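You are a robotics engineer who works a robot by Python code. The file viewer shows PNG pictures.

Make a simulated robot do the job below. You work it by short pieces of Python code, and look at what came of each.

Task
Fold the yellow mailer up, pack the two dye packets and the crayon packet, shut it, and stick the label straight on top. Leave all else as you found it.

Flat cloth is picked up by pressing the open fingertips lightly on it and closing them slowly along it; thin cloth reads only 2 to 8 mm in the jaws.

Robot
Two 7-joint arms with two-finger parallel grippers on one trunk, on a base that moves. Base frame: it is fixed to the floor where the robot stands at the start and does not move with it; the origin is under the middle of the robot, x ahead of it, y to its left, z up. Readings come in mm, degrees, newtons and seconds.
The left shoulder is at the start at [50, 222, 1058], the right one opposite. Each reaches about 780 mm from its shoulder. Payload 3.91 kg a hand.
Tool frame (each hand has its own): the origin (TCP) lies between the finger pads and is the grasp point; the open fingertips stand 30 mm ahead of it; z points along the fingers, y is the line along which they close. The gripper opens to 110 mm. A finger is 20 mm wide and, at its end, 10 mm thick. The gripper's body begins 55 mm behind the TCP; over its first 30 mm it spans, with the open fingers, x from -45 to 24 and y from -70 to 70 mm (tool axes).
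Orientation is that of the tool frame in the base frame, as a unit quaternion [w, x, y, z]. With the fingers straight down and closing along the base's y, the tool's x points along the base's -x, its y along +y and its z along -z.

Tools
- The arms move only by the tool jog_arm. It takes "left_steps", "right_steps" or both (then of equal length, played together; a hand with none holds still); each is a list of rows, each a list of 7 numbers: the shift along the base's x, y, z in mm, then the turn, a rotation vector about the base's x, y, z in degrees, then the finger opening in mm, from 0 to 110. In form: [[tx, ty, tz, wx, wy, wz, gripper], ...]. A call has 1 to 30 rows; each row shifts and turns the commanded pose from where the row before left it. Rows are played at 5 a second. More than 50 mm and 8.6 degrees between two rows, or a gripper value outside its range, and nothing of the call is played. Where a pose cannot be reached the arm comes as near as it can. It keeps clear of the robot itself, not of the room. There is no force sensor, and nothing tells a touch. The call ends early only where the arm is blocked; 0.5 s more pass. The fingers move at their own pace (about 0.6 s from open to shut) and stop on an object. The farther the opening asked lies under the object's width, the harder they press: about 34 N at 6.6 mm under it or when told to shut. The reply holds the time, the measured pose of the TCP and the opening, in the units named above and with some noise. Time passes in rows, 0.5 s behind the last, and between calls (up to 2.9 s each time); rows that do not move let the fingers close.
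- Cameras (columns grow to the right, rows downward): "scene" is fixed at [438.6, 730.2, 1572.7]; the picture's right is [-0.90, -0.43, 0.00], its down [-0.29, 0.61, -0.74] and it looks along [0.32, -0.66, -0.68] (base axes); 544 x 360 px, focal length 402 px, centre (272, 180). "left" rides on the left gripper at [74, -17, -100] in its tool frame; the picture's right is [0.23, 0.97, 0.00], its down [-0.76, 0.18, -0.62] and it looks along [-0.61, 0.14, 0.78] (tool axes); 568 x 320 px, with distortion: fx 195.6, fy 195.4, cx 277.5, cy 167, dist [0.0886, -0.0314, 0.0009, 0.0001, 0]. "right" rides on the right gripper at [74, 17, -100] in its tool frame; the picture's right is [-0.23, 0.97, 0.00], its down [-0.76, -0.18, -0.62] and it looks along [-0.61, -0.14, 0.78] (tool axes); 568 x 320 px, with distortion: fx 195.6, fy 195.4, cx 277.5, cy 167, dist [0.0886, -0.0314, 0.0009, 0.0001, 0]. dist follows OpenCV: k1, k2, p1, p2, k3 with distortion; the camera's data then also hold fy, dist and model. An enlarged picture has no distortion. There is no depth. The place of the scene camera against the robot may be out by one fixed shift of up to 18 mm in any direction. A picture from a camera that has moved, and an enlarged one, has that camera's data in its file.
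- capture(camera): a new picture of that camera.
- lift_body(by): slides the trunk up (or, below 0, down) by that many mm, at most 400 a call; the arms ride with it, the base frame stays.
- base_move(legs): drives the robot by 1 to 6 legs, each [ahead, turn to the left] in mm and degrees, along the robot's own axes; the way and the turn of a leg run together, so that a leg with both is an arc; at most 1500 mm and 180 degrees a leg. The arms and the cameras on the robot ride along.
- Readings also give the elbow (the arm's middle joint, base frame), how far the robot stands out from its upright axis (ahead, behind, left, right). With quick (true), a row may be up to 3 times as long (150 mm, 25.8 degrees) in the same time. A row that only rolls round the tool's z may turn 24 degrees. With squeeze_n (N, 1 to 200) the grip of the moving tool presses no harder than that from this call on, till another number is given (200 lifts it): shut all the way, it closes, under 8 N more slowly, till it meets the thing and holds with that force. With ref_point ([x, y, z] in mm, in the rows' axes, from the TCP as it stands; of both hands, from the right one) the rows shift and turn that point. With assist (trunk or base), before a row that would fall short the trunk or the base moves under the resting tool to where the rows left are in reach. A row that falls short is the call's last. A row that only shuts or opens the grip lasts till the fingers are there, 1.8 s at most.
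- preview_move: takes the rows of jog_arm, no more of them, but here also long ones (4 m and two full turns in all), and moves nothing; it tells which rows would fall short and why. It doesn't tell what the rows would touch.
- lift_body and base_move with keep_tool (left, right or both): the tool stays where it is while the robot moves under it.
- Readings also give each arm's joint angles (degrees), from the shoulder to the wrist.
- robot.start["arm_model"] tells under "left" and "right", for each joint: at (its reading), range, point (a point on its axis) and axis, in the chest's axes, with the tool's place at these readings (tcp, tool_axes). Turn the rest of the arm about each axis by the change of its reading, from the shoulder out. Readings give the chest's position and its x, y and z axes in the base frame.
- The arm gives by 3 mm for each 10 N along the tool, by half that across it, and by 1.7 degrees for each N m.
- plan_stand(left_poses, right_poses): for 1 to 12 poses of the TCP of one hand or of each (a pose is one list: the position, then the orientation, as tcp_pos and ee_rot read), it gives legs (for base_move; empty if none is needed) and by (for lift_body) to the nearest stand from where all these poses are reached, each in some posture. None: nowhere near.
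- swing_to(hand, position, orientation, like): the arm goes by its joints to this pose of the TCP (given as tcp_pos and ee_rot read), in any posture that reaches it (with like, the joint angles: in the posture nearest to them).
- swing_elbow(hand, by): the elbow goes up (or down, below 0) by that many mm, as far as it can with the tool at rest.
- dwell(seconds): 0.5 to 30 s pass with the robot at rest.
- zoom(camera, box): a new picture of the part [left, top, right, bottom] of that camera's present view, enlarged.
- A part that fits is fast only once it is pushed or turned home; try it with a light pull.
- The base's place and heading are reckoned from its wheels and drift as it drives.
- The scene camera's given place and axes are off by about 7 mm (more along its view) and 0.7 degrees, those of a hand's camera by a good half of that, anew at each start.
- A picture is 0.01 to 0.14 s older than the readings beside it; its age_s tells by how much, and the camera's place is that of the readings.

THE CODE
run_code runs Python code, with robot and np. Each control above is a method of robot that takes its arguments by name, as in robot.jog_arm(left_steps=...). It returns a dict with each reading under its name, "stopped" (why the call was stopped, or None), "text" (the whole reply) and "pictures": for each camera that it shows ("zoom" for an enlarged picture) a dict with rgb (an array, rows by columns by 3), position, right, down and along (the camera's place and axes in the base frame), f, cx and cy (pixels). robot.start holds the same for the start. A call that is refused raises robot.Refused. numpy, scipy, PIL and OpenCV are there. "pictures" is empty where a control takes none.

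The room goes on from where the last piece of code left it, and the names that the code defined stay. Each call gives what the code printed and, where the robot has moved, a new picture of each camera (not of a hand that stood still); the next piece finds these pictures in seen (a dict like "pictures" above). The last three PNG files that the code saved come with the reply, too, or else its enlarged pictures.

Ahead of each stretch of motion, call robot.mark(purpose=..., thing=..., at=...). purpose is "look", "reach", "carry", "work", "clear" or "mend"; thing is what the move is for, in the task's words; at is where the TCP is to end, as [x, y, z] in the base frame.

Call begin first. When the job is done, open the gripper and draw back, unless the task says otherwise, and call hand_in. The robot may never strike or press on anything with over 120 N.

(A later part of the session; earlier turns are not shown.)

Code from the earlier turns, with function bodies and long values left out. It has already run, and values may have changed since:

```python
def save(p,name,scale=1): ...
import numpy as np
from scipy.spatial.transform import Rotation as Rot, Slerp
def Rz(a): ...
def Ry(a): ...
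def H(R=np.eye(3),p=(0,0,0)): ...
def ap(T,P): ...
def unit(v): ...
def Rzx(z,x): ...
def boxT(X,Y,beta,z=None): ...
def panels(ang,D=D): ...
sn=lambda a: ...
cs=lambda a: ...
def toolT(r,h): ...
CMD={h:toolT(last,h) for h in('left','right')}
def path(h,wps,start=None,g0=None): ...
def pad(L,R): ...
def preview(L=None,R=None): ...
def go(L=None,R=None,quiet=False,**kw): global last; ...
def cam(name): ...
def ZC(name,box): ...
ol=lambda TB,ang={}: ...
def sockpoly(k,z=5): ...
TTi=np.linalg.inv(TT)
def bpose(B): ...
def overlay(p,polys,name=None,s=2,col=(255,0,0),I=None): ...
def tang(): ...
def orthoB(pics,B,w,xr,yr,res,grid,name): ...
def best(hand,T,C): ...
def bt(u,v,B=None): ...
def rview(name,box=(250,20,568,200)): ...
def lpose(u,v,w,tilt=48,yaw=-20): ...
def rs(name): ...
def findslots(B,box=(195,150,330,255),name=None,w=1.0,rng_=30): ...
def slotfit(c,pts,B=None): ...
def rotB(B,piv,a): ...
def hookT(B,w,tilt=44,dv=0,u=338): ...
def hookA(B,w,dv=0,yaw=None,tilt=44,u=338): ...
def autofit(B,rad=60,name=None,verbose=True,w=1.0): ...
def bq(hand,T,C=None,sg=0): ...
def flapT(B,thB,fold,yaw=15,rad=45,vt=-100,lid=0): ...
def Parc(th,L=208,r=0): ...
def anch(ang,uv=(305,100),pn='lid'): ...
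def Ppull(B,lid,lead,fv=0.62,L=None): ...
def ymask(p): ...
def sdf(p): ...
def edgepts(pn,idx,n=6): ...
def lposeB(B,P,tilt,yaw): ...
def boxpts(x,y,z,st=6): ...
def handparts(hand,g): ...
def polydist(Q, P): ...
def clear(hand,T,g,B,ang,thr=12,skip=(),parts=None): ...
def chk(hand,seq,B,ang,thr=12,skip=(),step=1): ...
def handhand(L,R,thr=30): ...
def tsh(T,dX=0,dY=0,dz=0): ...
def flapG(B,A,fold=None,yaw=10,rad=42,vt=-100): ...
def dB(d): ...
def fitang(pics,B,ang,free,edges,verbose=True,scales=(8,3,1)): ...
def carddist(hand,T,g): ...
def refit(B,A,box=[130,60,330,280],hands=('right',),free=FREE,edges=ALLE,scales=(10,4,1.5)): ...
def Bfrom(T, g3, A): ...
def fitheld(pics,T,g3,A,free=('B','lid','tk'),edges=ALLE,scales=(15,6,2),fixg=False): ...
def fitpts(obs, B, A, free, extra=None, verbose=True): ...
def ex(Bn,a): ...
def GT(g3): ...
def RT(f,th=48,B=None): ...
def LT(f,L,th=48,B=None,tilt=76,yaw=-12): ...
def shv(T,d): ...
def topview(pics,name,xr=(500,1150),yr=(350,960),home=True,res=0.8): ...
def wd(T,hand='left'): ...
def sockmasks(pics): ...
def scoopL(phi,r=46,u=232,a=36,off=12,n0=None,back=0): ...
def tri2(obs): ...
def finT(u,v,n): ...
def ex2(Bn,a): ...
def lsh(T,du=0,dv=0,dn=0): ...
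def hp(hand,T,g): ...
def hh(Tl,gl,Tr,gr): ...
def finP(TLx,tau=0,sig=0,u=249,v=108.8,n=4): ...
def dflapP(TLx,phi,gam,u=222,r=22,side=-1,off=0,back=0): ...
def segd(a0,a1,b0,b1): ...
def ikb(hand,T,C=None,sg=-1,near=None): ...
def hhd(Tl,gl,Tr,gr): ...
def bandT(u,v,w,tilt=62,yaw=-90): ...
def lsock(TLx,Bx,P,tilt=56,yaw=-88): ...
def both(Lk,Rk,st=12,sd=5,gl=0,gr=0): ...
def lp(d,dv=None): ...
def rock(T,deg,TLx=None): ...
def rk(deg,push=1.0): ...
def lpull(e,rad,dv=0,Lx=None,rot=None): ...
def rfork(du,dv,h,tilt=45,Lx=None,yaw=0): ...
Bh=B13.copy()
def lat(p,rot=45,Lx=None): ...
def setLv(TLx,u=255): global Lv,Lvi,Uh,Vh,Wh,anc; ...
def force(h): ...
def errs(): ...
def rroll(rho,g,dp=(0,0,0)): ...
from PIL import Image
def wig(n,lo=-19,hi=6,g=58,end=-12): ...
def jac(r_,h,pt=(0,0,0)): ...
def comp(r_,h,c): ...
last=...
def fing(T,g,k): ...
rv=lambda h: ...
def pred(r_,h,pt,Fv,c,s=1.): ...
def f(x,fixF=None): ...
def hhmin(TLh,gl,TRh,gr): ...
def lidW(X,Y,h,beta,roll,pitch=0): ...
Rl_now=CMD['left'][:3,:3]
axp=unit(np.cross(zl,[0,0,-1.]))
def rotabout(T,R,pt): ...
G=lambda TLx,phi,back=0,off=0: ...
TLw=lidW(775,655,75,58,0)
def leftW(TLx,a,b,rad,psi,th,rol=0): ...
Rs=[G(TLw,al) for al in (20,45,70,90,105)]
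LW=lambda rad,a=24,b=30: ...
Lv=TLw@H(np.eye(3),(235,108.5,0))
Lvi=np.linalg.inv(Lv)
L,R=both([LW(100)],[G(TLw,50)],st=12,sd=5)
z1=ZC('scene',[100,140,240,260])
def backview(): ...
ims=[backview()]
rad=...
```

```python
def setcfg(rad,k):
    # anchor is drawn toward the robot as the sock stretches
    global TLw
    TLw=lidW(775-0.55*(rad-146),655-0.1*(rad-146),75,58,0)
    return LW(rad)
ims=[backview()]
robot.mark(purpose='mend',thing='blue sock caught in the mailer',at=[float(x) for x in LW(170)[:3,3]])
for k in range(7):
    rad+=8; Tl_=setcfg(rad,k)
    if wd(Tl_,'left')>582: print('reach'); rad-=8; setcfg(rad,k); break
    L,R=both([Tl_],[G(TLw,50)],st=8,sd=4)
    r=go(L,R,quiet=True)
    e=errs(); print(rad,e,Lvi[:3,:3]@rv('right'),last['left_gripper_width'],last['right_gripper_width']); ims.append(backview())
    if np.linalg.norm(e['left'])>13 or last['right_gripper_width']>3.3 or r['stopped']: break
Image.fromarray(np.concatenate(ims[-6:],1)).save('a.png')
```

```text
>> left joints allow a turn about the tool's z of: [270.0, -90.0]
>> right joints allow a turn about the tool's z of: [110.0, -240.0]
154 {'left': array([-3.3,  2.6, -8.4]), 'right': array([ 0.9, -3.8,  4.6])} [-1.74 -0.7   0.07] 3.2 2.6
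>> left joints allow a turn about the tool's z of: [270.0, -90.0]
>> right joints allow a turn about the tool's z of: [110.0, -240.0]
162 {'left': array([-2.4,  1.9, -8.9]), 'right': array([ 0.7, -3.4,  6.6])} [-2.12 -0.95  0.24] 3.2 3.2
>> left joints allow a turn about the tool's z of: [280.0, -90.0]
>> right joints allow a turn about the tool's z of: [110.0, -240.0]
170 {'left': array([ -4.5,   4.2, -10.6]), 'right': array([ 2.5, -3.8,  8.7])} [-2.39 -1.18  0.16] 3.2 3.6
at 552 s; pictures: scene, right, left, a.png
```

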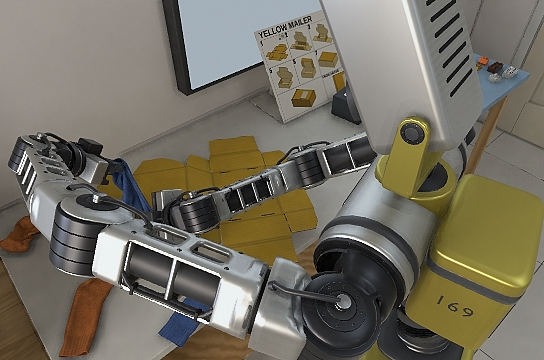

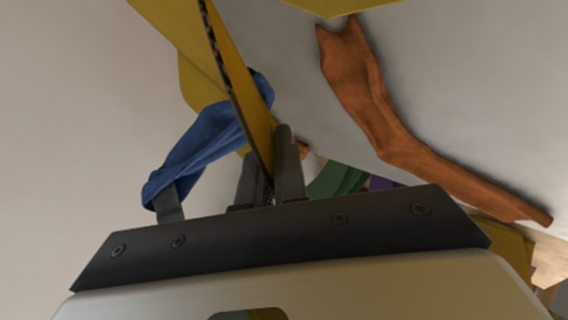

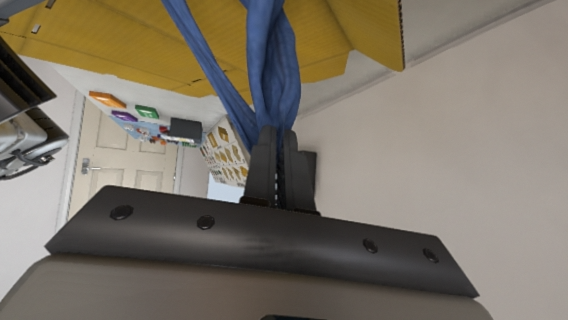

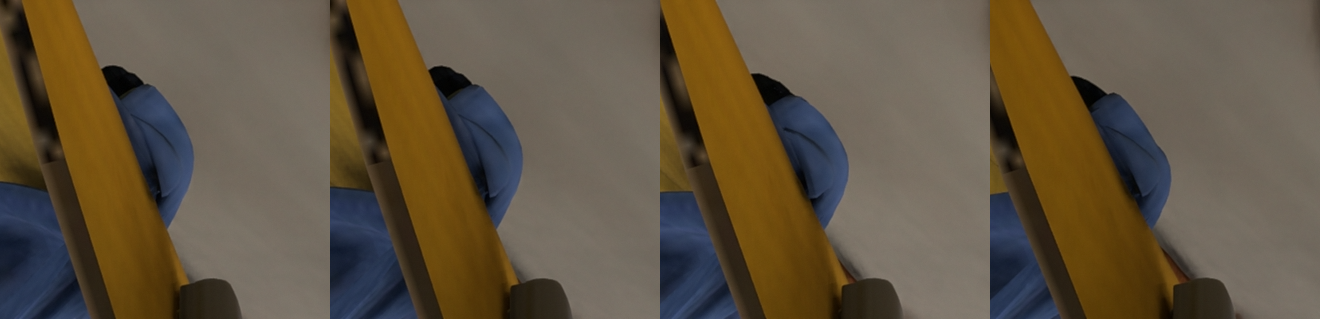

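```python
wp=[(G(TLw,al),0,30,8.4) for al in (100,25,100,50)]
R=path('right',wp); print(len(R)); handhand([(toolT(last,'left'),0)],R); preview(None,R)
m=min(hhmin(toolT(last,'left'),0,T,2) for T,_ in R)
ims=[backview()]
if m>15:
    robot.mark(purpose='mend',thing='blue sock caught in the mailer',at=[float(x) for x in R[-1][0][:3,3]])
    for al in (100,25,100,50):
        r=go(None,path('right',[(G(TLw,al),0,30,8.4)]),quiet=True)
        e=errs(); print(al,e,Lvi[:3,:3]@rv('right'),last['left_gripper_width'],last['right_gripper_width']); ims.append(backview())
        if np.linalg.norm(e['left'])<4 or last['right_gripper_width']>9: break
Image.fromarray(np.concatenate(ims[-6:],1)).save('a.png')
```

```text
30
hand-hand min 45 at row 24
preview 30 rows: every row is in reach
>> right joints allow a turn about the tool's z of: [120.0, -200.0]
100 {'left': array([ -4.4,   3.4, -12. ]), 'right': array([ 2.1, -3. , 11.7])} [-2.71 -1.14 -0.77] 3.2 3.9
>> right joints allow a turn about the tool's z of: [140.0, -230.0]
25 {'left': array([ -4.3,   3.5, -12.1]), 'right': array([ 3.9, -3.9,  7.5])} [-2.01 -0.87 -0.08] 3.2 2.4
>> right joints allow a turn about the tool's z of: [120.0, -200.0]
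100 {'left': array([ -4.5,   3.1, -11.8]), 'right': array([ 2.1, -4. , 11.4])} [-2.89 -1.38 -0.46] 3.2 4.2
>> right joints allow a turn about the tool's z of: [110.0, -240.0]
50 {'left': array([ -4.3,   3. , -11.5]), 'right': array([ 1.8, -3.2,  8.6])} [-2.3  -1.11 -0.  ] 3.2 5.0
at 564 s; pictures: scene, a.png
```

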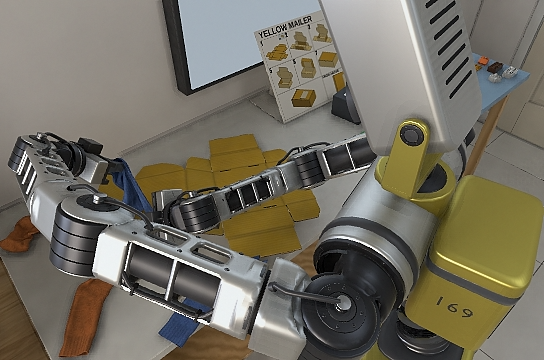

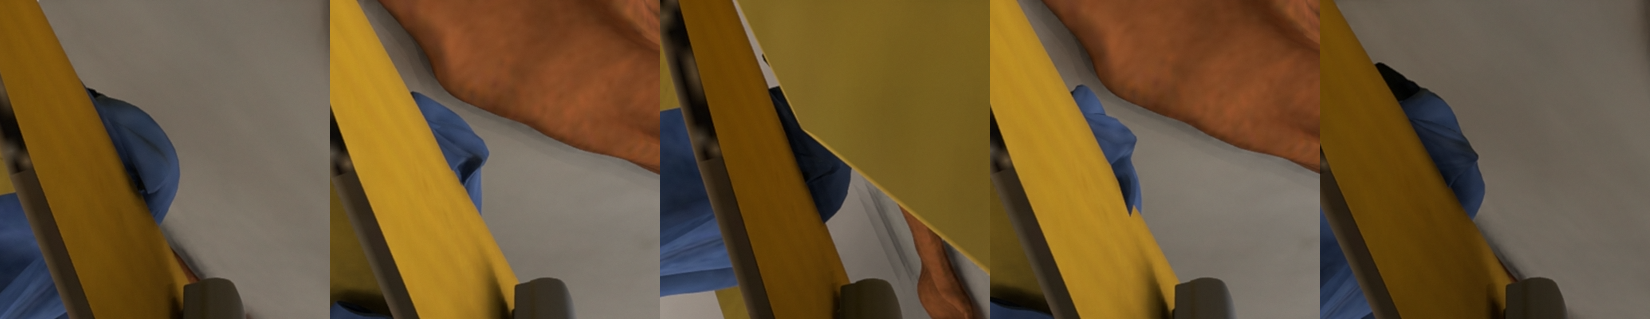

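```python
ims=[ims[1],ims[3]]
robot.mark(purpose='mend',thing='blue sock caught in the mailer',at=[float(x) for x in G(TLw,100)[:3,3]])
for k in range(3):
    r=go(None,path('right',[(G(TLw,25),0,30,8.4),(G(TLw,100),0,30,8.4)]),quiet=True)
    e=errs(); print(k,e,Lvi[:3,:3]@rv('right'),last['left_gripper_width'],last['right_gripper_width']); ims.append(backview())
    if np.linalg.norm(e['left'])<4 or last['right_gripper_width']>9: break
Image.fromarray(np.concatenate(ims[-6:],1)).save('a.png'); save(cam('right'),'r.png',2)
```

```text
>> right joints allow a turn about the tool's z of: [120.0, -200.0]
0 {'left': array([ -5.5,   2.5, -12.1]), 'right': array([ 1.1, -5.3, 10.9])} [-2.96 -1.35 -0.6 ] 3.2 4.3
>> right joints allow a turn about the tool's z of: [120.0, -200.0]
1 {'left': array([ -5.4,   2.7, -11.9]), 'right': array([ 1.6, -4.8, 11.6])} [-2.68 -1.35 -0.28] 3.2 4.9
>> right joints allow a turn about the tool's z of: [120.0, -200.0]
2 {'left': array([ -5.4,   2.3, -11.6]), 'right': array([ 0.8, -5. , 11.7])} [-3.05 -0.89 -0.66] 3.2 6.1
at 577 s; pictures: scene, right, a.png, r.png
```

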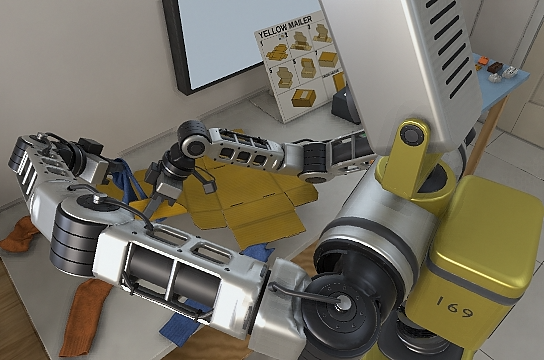

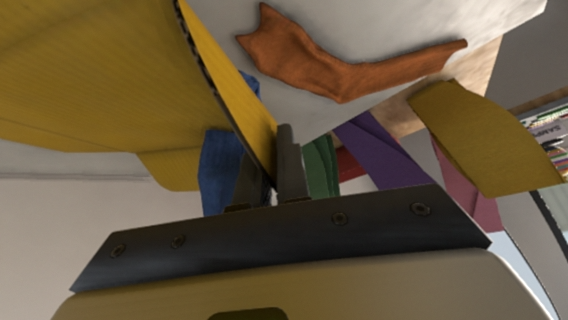

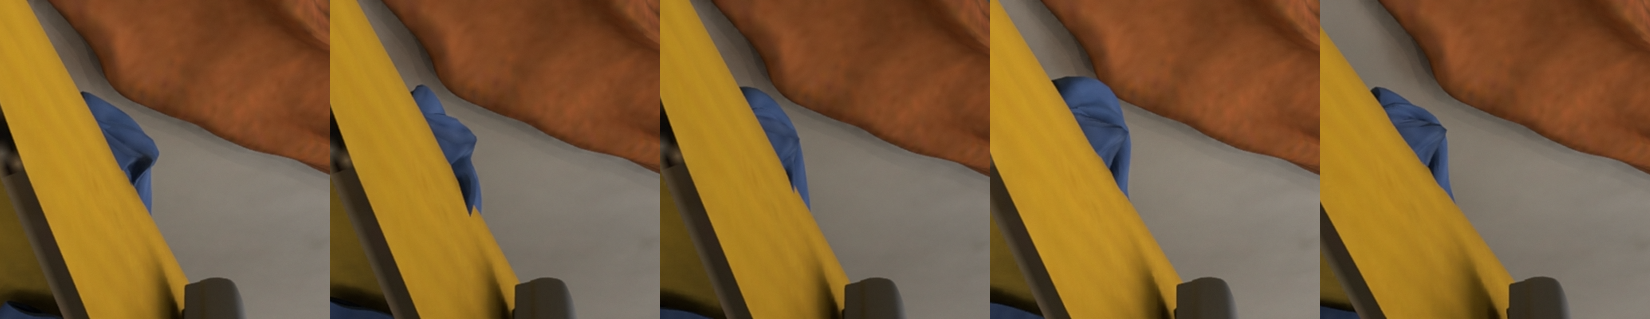

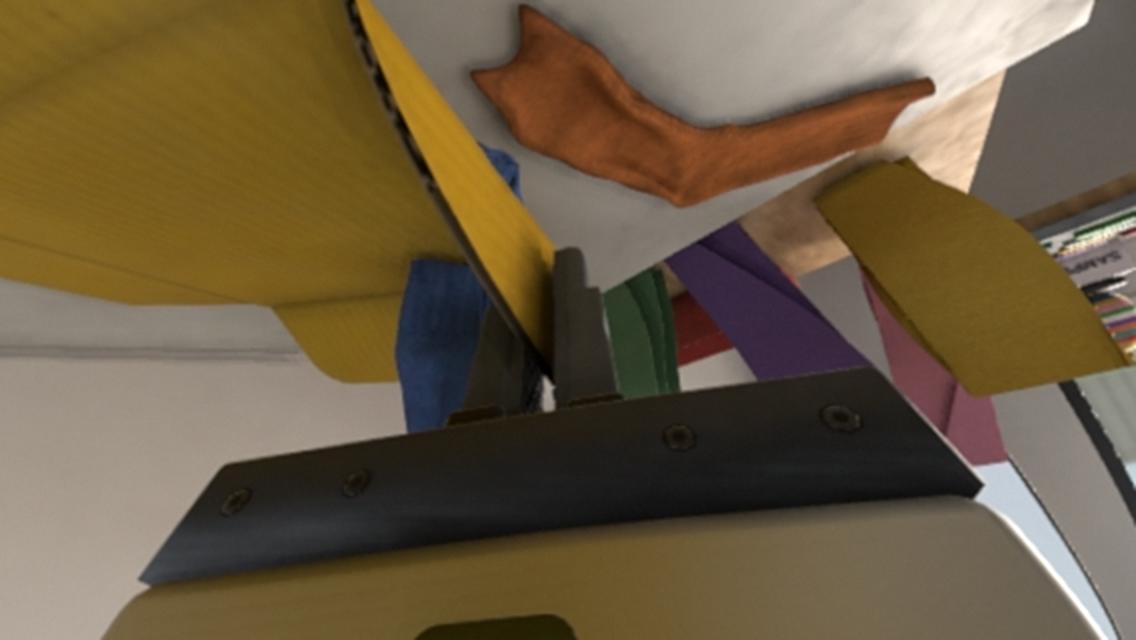

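```python
La=leftW(TLw,34,28,122,-24,10,0)
pa_=ap(La,(0,0,15)); Lb=shv(La,np.array([0,0,38.])+Lv[:3,1]*15)
Tg=G(TLw,92)
Tr1=Tg@H(np.eye(3),(0,0,-80))
L=path('left',[(La,0,13,5),(None,0,8),(None,0,8),(None,0,8),(None,0,8),(Lb,0,12,5)])
R=path('right',[(Tg,0,10,2),(None,30,8),(Tr1,40,20,8),(shv(Tr1,-Lv[:3,0]*20+np.array([0,0,15.])),58,10,8)])
print(len(L),len(R)); handhand(L,R); preview(L,R); print(ap(TTi@Lb,(0,0,15)))
```

```text
13 12
hand-hand min 41 at row 4
preview 13 rows: every row is in reach
[ 821.26  686.46 1004.6 ]
at 580 s; pictures: scene
```

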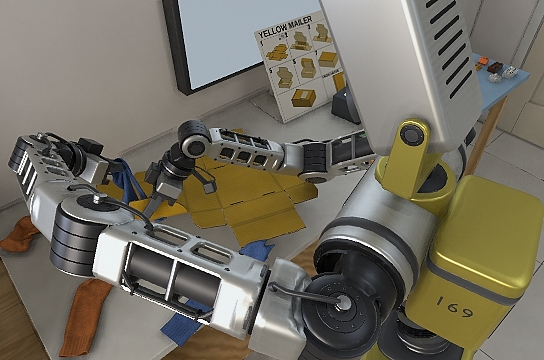

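```python
robot.mark(purpose='mend',thing='blue sock caught in the mailer',at=[float(x) for x in R[-1][0][:3,3]])
r=go(L,R)
z1=ZC('scene',[100,140,240,260]); save(z1,'z1.png',2); pr=cam('right'); pl=cam('left'); ps=cam('scene'); save(pr,'r.png',2); save(pl,'l.png',2)
```

```text
>> left joints allow a turn about the tool's z of: [280.0, -90.0]
>> right joints allow a turn about the tool's z of: [120.0, -210.0]
left tcp [1017.3  335.4 1013.7] err [-2.95 -1.18  0.17] rot err [-0.36 -0.01 -0.12] grip 3.0 q [104.9, 27.0, -126.3, 59.7, -11.3, 53.8, 90.4]
right tcp [892.7 269.3 998.6] err [-0.6   0.13  0.24] rot err [ 0.13  0.08 -0.11] grip 58.3 q [49.4, 6.6, -40.7, 103.3, 38.2, -97.2, 15.6]
t 583.6 chest [408.8, 301.5, 1155.6] stopped None
at 584 s; pictures: scene, right, left, z1.png, r.png, l.png
```

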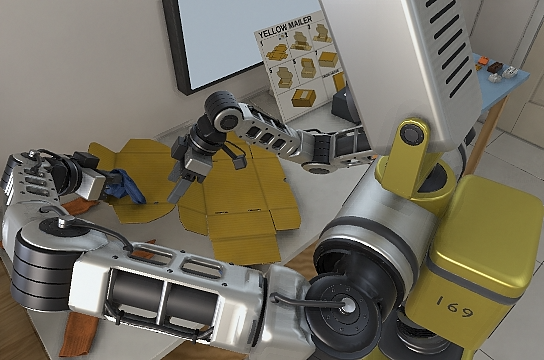

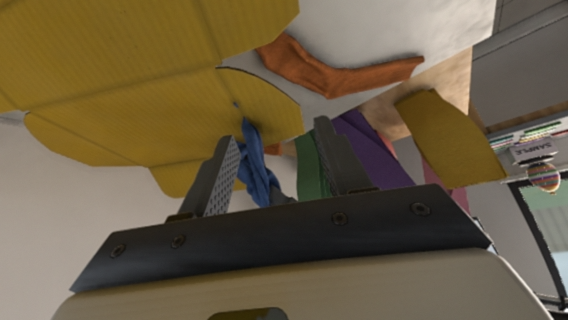

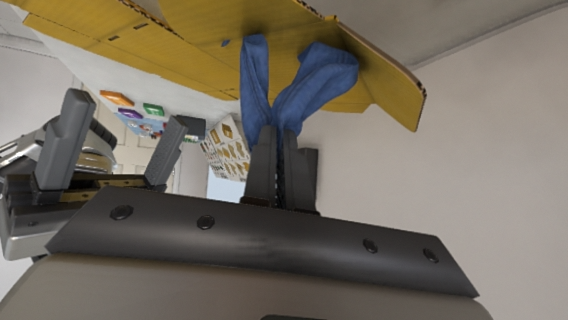

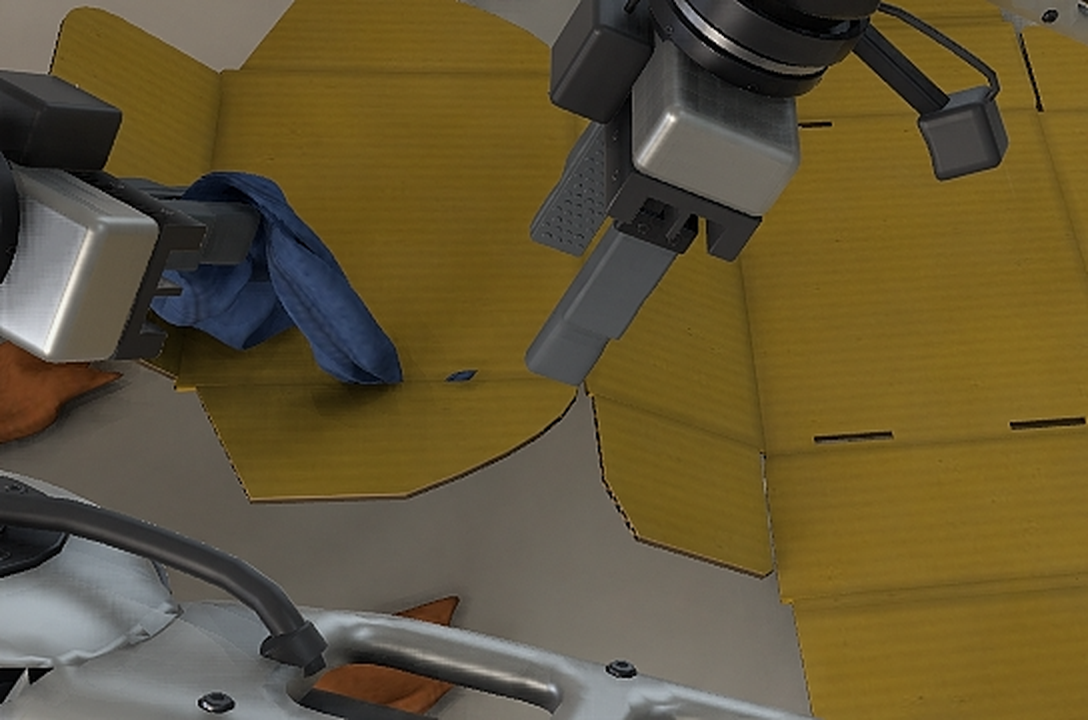

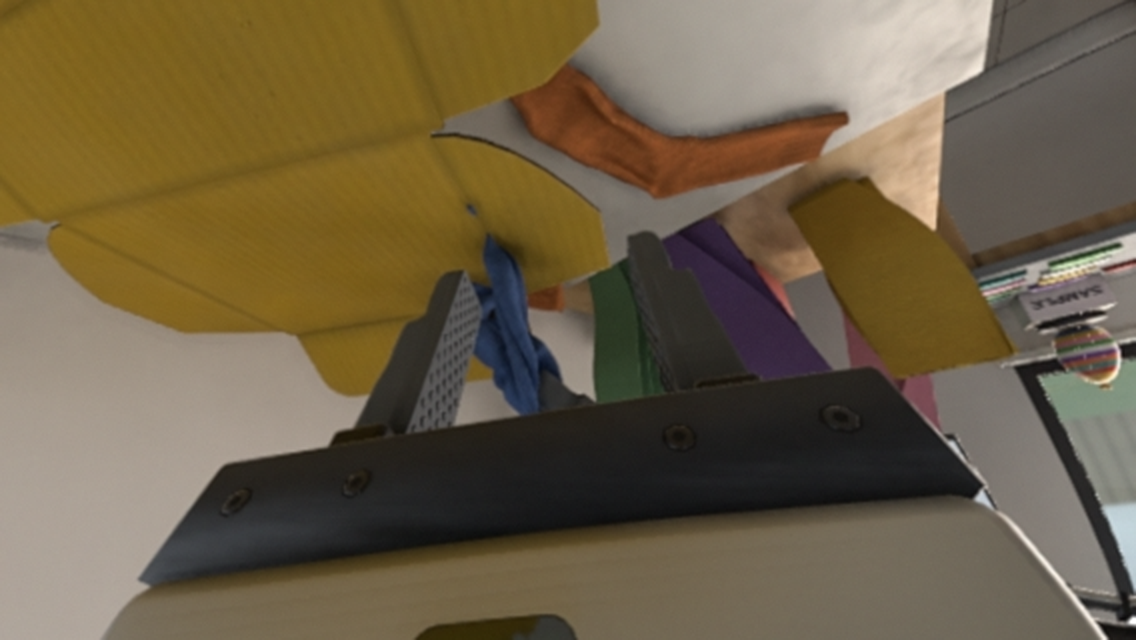

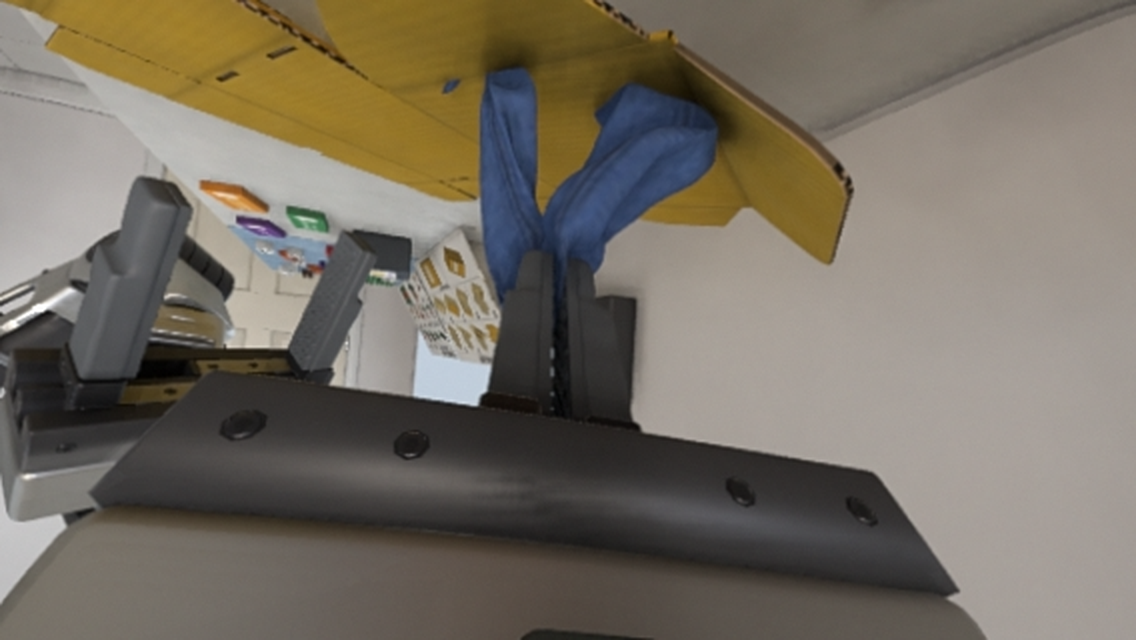

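```python
obs=[(z1,(176,387),'lid',(305,108.5)),(z1,(220,70),'lid',(305,-106)),(z1,(251,500),'dL',(275.5,177)),(z1,(408,496),'dL',(224,177)),(z1,(763,452),'base',(77,116)),(z1,(1040,108),'base',(-77,-116)),(z1,(780,601),'oL',(77.5,197)),
(pr,(433,135),'lid',(155.5,108.5)),(pr,(60,222),'lid',(155.5,-108.5)),(pr,(297,333),'lid',(305,-108.5)),(pr,(600,211),'dL',(224,177)),(pl,(671,33),'lid',(305,108.5)),(pl,(748,207),'lid',(305,-106))]
A16,B16=fitpts(obs,boxT(788,440,58,830)@H(Ry(-10)),dict(B=33,lid=-35,dL=4,tk=36),['du','dv','db','dw','ry','rx','B','lid','dL']); TL=B16@panels(A16)['lid'][0]
print(bpose(B16)); print((TTi@TL)[:3]); print('anchor',ap(TTi@TL,(231,108.5,0)),'left',ap(np.linalg.inv(TL)@toolT(last,'left'),(0,0,15)))
overlay(z1,ol(B16,A16)+[ap(TL,np.array([(u,108.5,1),(u,115,1)])) for u in range(200,270,10)],'z1.png')
def lay(TLx,u,h,ang,dv=0):
    R=Rzx(np.array([cs(ang),0,-sn(ang)]),np.array([-sn(ang),0,-cs(ang)]))
    return TLx@H(R,np.array([u,108.5+dv,h])-R@np.array([10,0,30.]))
for u,h,ang in((190,45,40),(225,14,36),(262,5,33)):
    T=lay(TL,u,h,ang); print(u,clear('right',T,30,B16,A16,8),round(hhmin(toolT(last,'left'),0,T,30)),round(wd(T,'right')))
```

```text
{'du': -24.2, 'dv': -16.7, 'db': 2.4, 'dw': 4.1, 'ry': 5.7, 'rx': 5.3, 'B': 33.3, 'lid': -27.0, 'dL': 3.2} res [ 1.  0.  2.  5. -3.  1. -8.  1.  1.  4. -6. -0.  3. -2. -3. -3. -3.  1. -5.  4.  4.  4. -1.  0.  8.  2.]
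[789.17 410.3   60.66 829.81]
[[  0.49  -0.87  -0.01 784.34]
 [  0.85   0.48  -0.2  397.08]
 [  0.18   0.09   0.98 854.76]]
anchor [802.95 646.21 906.9 ] left [289.3  121.39  87.9 ]
190 [] 73 398
225 [] 58 434
262 [('f+', 'dL', 4), ('f-', 'lid', 5)] 44 466
at 584 s; pictures: z1.png
```

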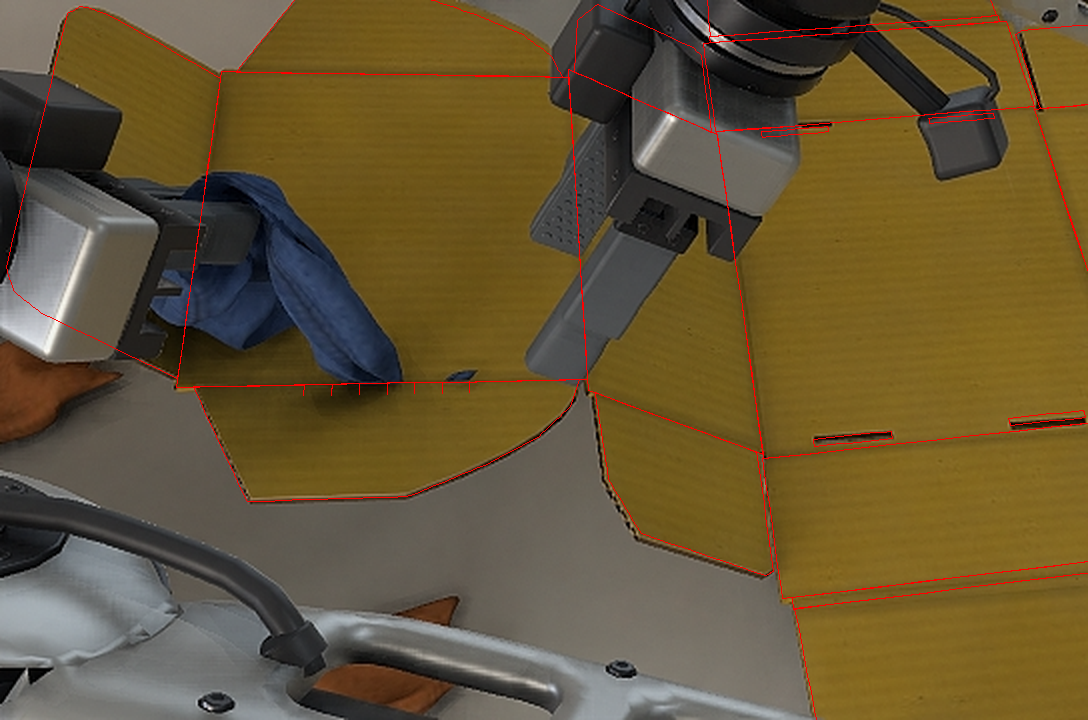

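```python
Wh=np.array([0,0,1.]); Uh=unit(TL[:3,0]*[1,1,0]); Vh=np.cross(Wh,Uh)
Lv=H(np.stack([Uh,Vh,Wh],1),ap(TL,(225,108.5,0))); Lvi=np.linalg.inv(Lv)
Rl_w=CMD['left'][:3,:3].copy()
def lat2(p): return H(Rl_w,ap(Lv,p)-Rl_w@np.array([0,0,15.]))
print(ap(Lvi@CMD['left'],(0,0,15)))
Tfk=lay(TL,258,1,33)
R=path('right',[(lay(TL,190,45,40),44,18,7),(lay(TL,228,14,36),36,14,6),(lay(TL,258,5,33),30,12,6),(shv(Tfk,-Wh*12),26,6,6)])
L=[(CMD['left'],0)]*(len(R)-3)+path('left',[(lat2((44,4,122)),0,8,4)])
print(len(L),len(R)); handhand(L,R); preview(L,R)
m=min(hhmin(a[0],0,b[0],b[1]) for a,b in zip(*pad(L,R)[:2]))
if m>18:
    robot.mark(purpose='mend',thing='blue sock caught in the mailer',at=[float(x) for x in R[-1][0][:3,3]])
    r=go(L,R); print(errs())
    z1=ZC('scene',[100,140,240,260]); save(z1,'z1.png',2); pr=cam('right'); pl=cam('left'); save(pr,'r.png',2); save(pl,'l.png',2)
```

```text
[49.91  4.19 98.81]
14 14
hand-hand min 47 at row 10
preview 14 rows: every row is in reach
>> left joints allow a turn about the tool's z of: [280.0, -90.0]
>> right joints allow a turn about the tool's z of: [70.0, -340.0]
left tcp [1014.7  331.5 1034.3] err [-0.99 -1.3  -2.43] rot err [ 0.15 -0.24 -0.17] grip 3.0 q [107.9, 27.2, -126.6, 61.4, -11.9, 54.1, 92.9]
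right tcp [991.5 294.8 923.7] err [-0.39  0.06  3.25] rot err [ 0.53 -0.15  0.  ] grip 25.4 q [35.6, 4.8, -37.6, 82.4, 38.5, -40.7, -7.7]
t 587.2 chest [408.8, 301.5, 1155.6] stopped None
{'left': array([-1.6, -0.4, -2.4]), 'right': array([-0.3,  0.3,  3.2])}
at 588 s; pictures: scene, right, left, z1.png, r.png, l.png
```

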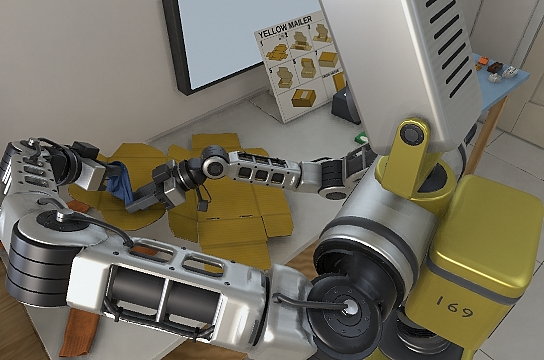

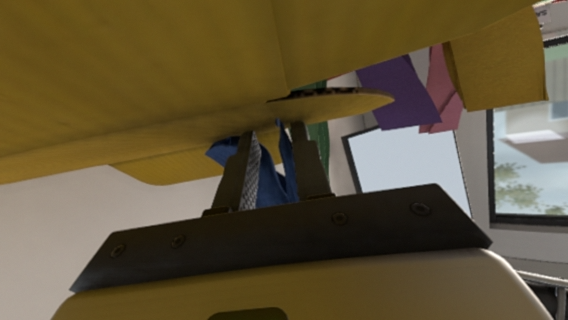

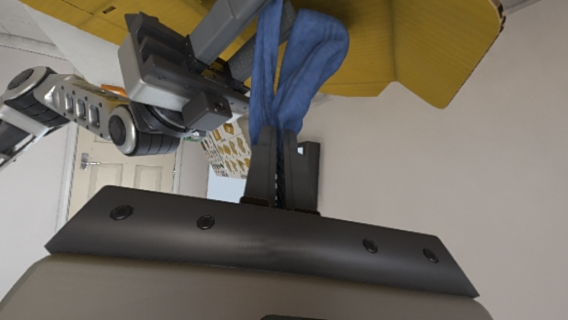

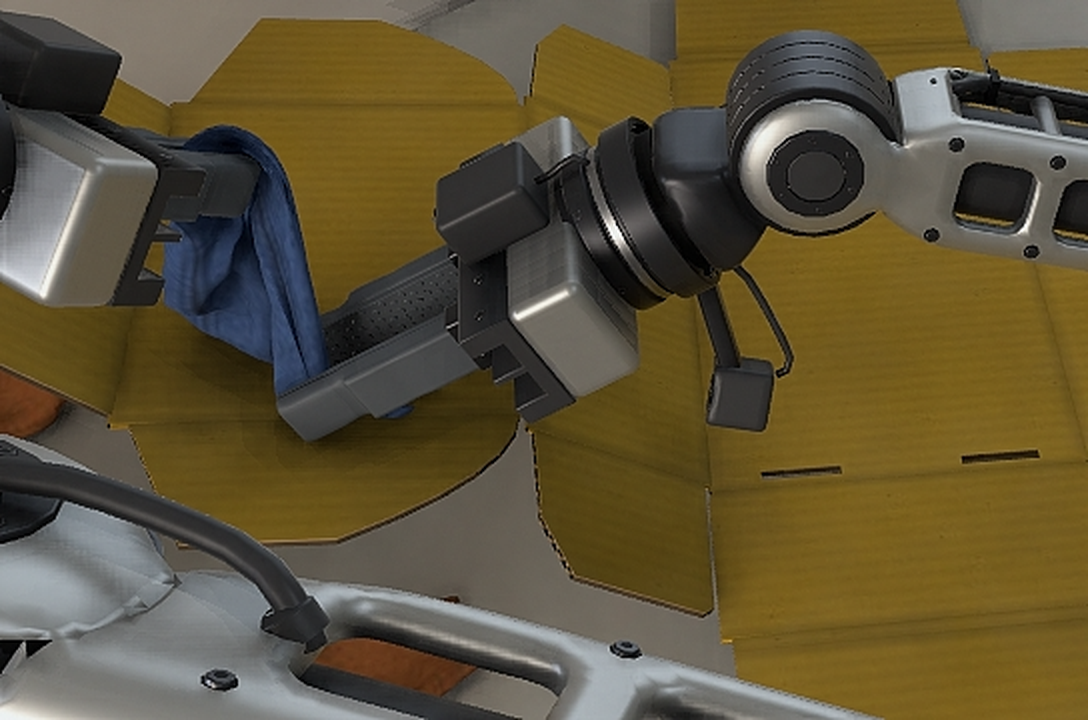

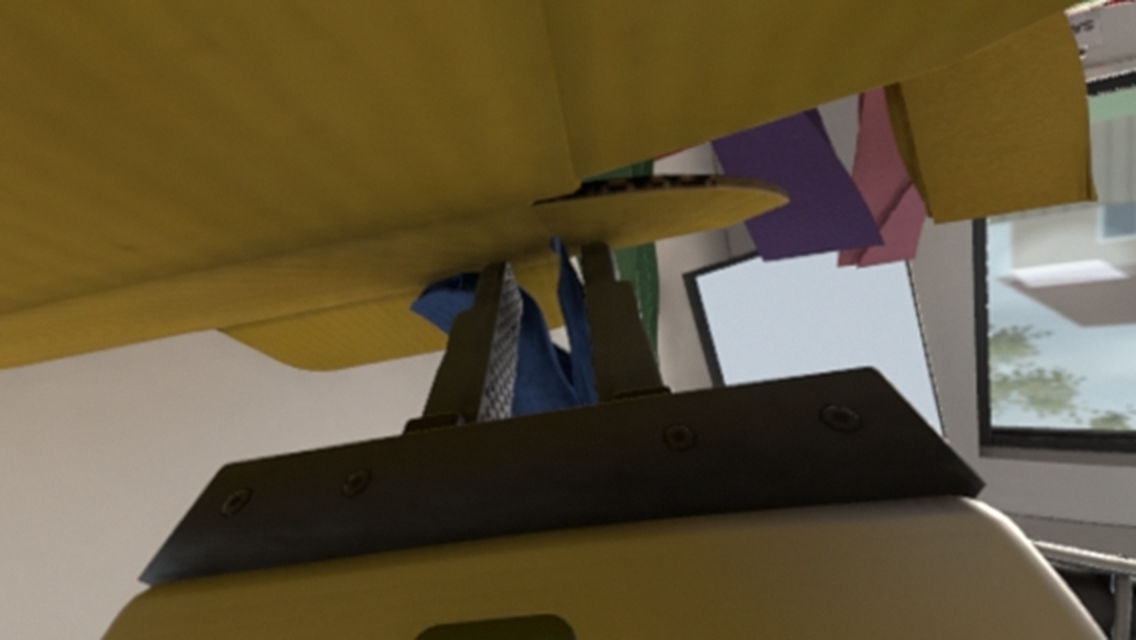

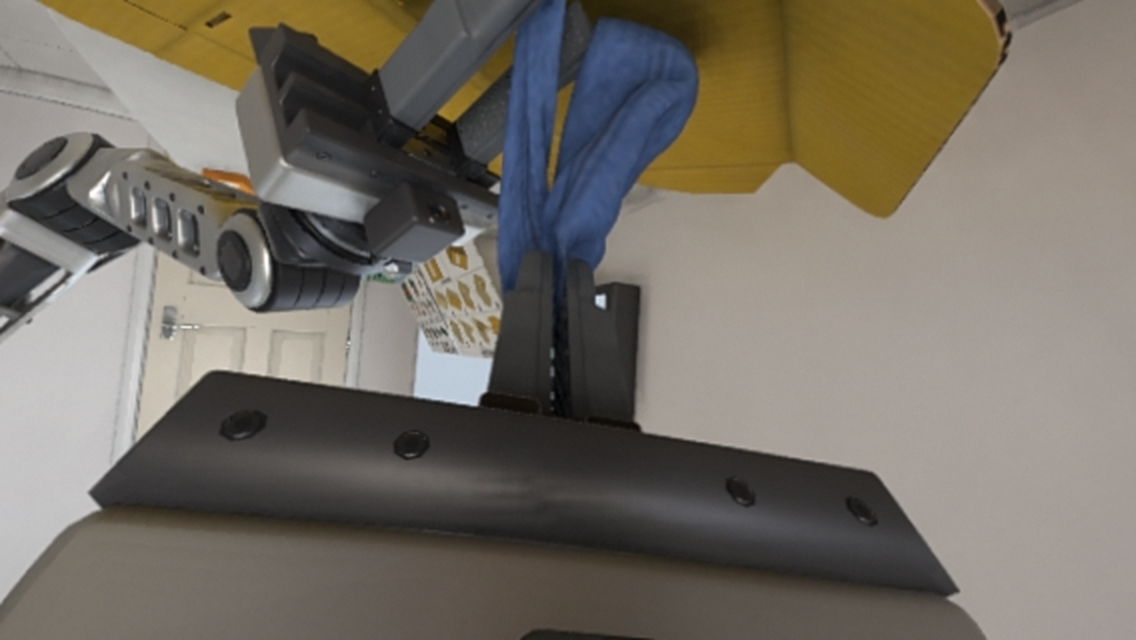

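```python
T0_=CMD['right'].copy()
R=path('right',[(shv(T0_,Wh*26),30,13,6),(shv(T0_,Wh*30+Uh*30+Vh*3),30,11,6),(shv(T0_,Wh*2+Uh*28+Vh*3),24,9,6)])
L=[(CMD['left'],0)]*5+path('left',[(lat2((42,6,140)),0,5,4)])
print(len(L),len(R)); handhand(L,R)
m=min(hhmin(a[0],0,b[0],b[1]) for a,b in zip(*pad(L,R)[:2]))
if m>14:
    robot.mark(purpose='mend',thing='blue sock caught in the mailer',at=[float(x) for x in R[-1][0][:3,3]])
    r=go(L,R); print(errs())
    z1=ZC('scene',[100,140,240,260]); save(z1,'z1.png',2); pr=cam('right'); pl=cam('left'); save(pr,'r.png',2); save(pl,'l.png',2)
```

```text
9 9
hand-hand min 23 at row 4
>> left joints allow a turn about the tool's z of: [290.0, -90.0]
>> right joints allow a turn about the tool's z of: [90.0, -350.0]
left tcp [1010.   330.5 1049.2] err [-2.89 -2.66 -5.53] rot err [ 0.52 -0.16 -0.37] grip 3.2 q [110.2, 27.4, -126.9, 62.5, -12.4, 54.8, 94.6]
right tcp [1011.8  315.1  930.4] err [-0.38  0.84  7.95] rot err [ 0.67 -0.54 -0.01] grip 22.4 q [39.5, 1.0, -38.3, 75.4, 38.8, -38.8, -8.7]
t 589.8 chest [408.7, 301.5, 1155.6] stopped None
{'left': array([-3.9, -0.3, -5.5]), 'right': array([0.2, 0.9, 7.9])}
at 591 s; pictures: scene, right, left, z1.png, r.png, l.png
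```

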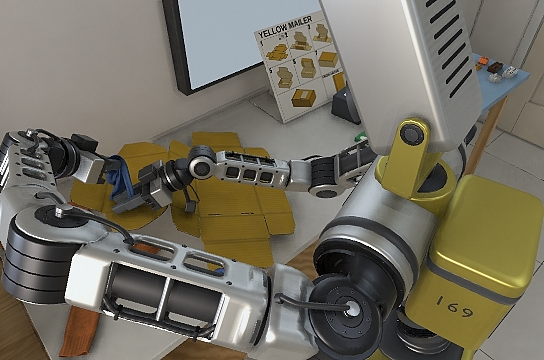

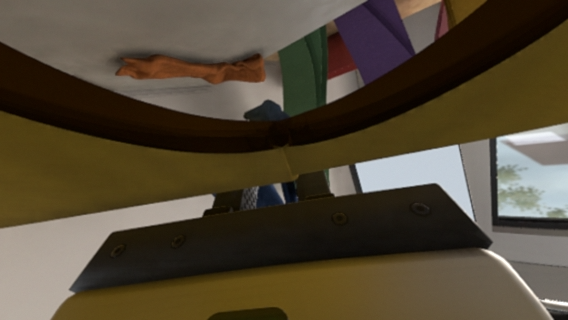

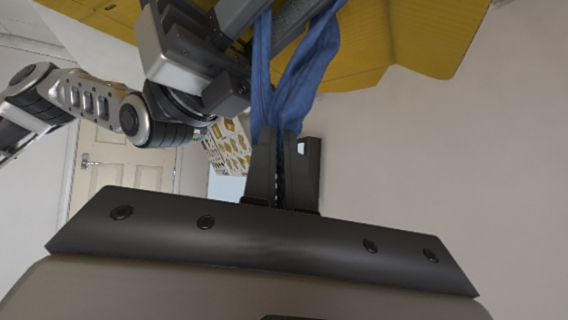

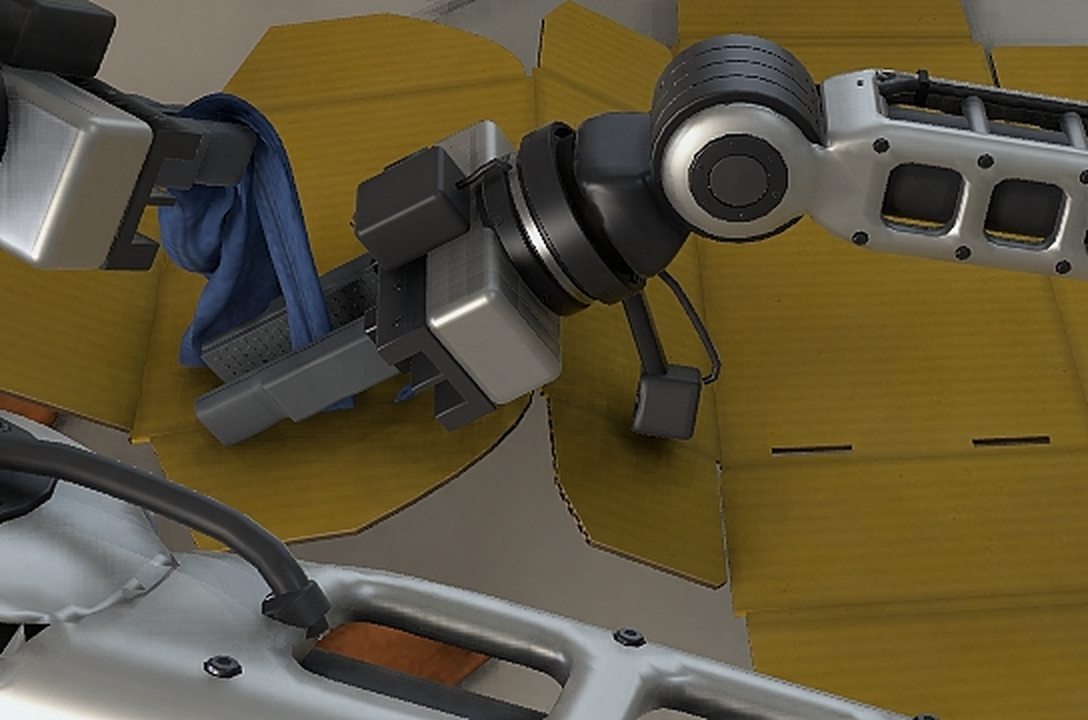

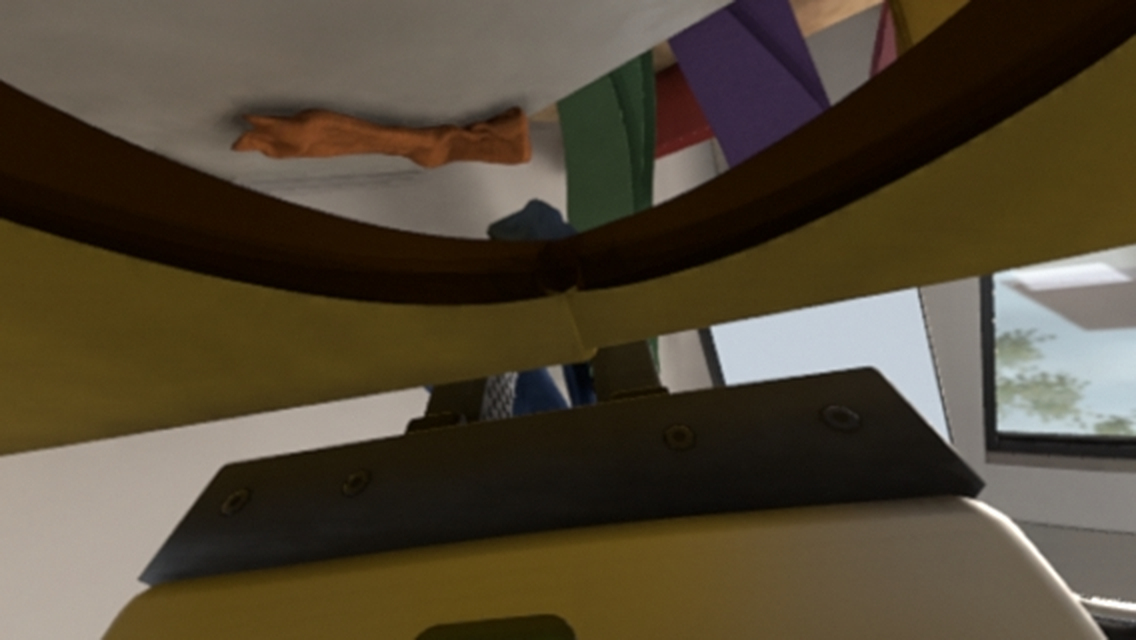

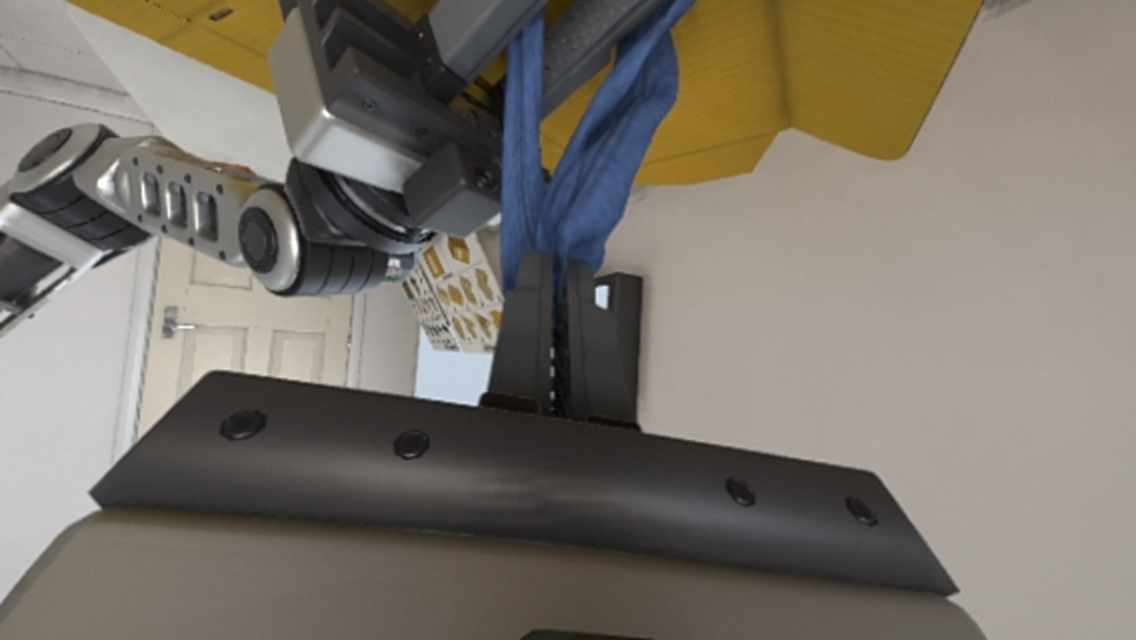

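```python
T1_=CMD['right'].copy(); hz=140; dz=0; ims=[]
def backview(): return ZC('right',[230,80,320,200])['rgb'][:,150:420]
robot.mark(purpose='mend',thing='blue sock caught in the mailer',at=[float(x) for x in lat2((42,6,210))[:3,3]])
for k in range(8):
    hz+=8; dz-=3
    r=go(path('left',[(lat2((42+0.12*(hz-140),6,hz)),0,9,4)]),path('right',[(shv(T1_,Wh*dz),24,9,4)]),quiet=True)
    e=errs(); print(hz,dz,e,Lvi[:3,:3]@rv('right'),Lvi[:3,:3]@rv('left'),last['left_gripper_width'],last['right_gripper_width']); ims.append(backview())
    if np.linalg.norm(e['left'])>19 or np.linalg.norm(e['right'])>33 or e['right'][2]<5 or r['stopped']: break
Image.fromarray(np.clip(np.concatenate(ims[-7:],1)*1.6,0,255).astype(np.uint8)).save('a.png')
z1=ZC('scene',[100,120,240,260]); save(z1,'z1.png',2)
```

```text
>> left joints allow a turn about the tool's z of: [290.0, -90.0]
>> right joints allow a turn about the tool's z of: [90.0, -350.0]
148 -3 {'left': array([-3.8, -0.4, -4.2]), 'right': array([-0.4, -0.6, 11.5])} [ 0.3  -0.54 -0.02] [ 0.35 -0.81 -0.33] 3.2 24.5
>> left joints allow a turn about the tool's z of: [290.0, -90.0]
>> right joints allow a turn about the tool's z of: [90.0, -350.0]
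156 -6 {'left': array([-3.6, -0.8, -8.2]), 'right': array([ 0.2, -0.6, 14.6])} [ 0.28 -0.6   0.01] [ 0.68 -0.93 -0.45] 3.2 24.5
>> left joints allow a turn about the tool's z of: [290.0, -80.0]
>> right joints allow a turn about the tool's z of: [90.0, -350.0]
164 -9 {'left': array([ -2.3,  -1.2, -10. ]), 'right': array([ 1. , -0.4, 18. ])} [ 0.28 -0.6   0.01] [ 0.86 -1.17 -0.4 ] 3.4 24.3
>> left joints allow a turn about the tool's z of: [290.0, -80.0]
>> right joints allow a turn about the tool's z of: [90.0, -350.0]
172 -12 {'left': array([ -2.9,  -0.6, -12.2]), 'right': array([ 1.6, -0.1, 20.6])} [ 0.14 -0.82  0.08] [ 1.24 -1.39 -0.41] 3.4 24.3
>> left joints allow a turn about the tool's z of: [290.0, -80.0]
>> right joints allow a turn about the tool's z of: [100.0, -350.0]
180 -15 {'left': array([ -2.4,   0.1, -16. ]), 'right': array([ 2.6,  1.4, 22.5])} [ 0.09 -1.17 -0.06] [ 1.62 -1.5  -0.46] 3.4 24.9
>> left joints allow a turn about the tool's z of: [290.0, -80.0]
>> right joints allow a turn about the tool's z of: [100.0, -350.0]
188 -18 {'left': array([ -2.7,   0.6, -20. ]), 'right': array([ 2.4, -0.4, 26.3])} [ 0.1  -1.25  0.12] [ 2.08 -1.88 -0.61] 3.4 24.9
at 596 s; pictures: scene, left, a.png, z1.png
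```

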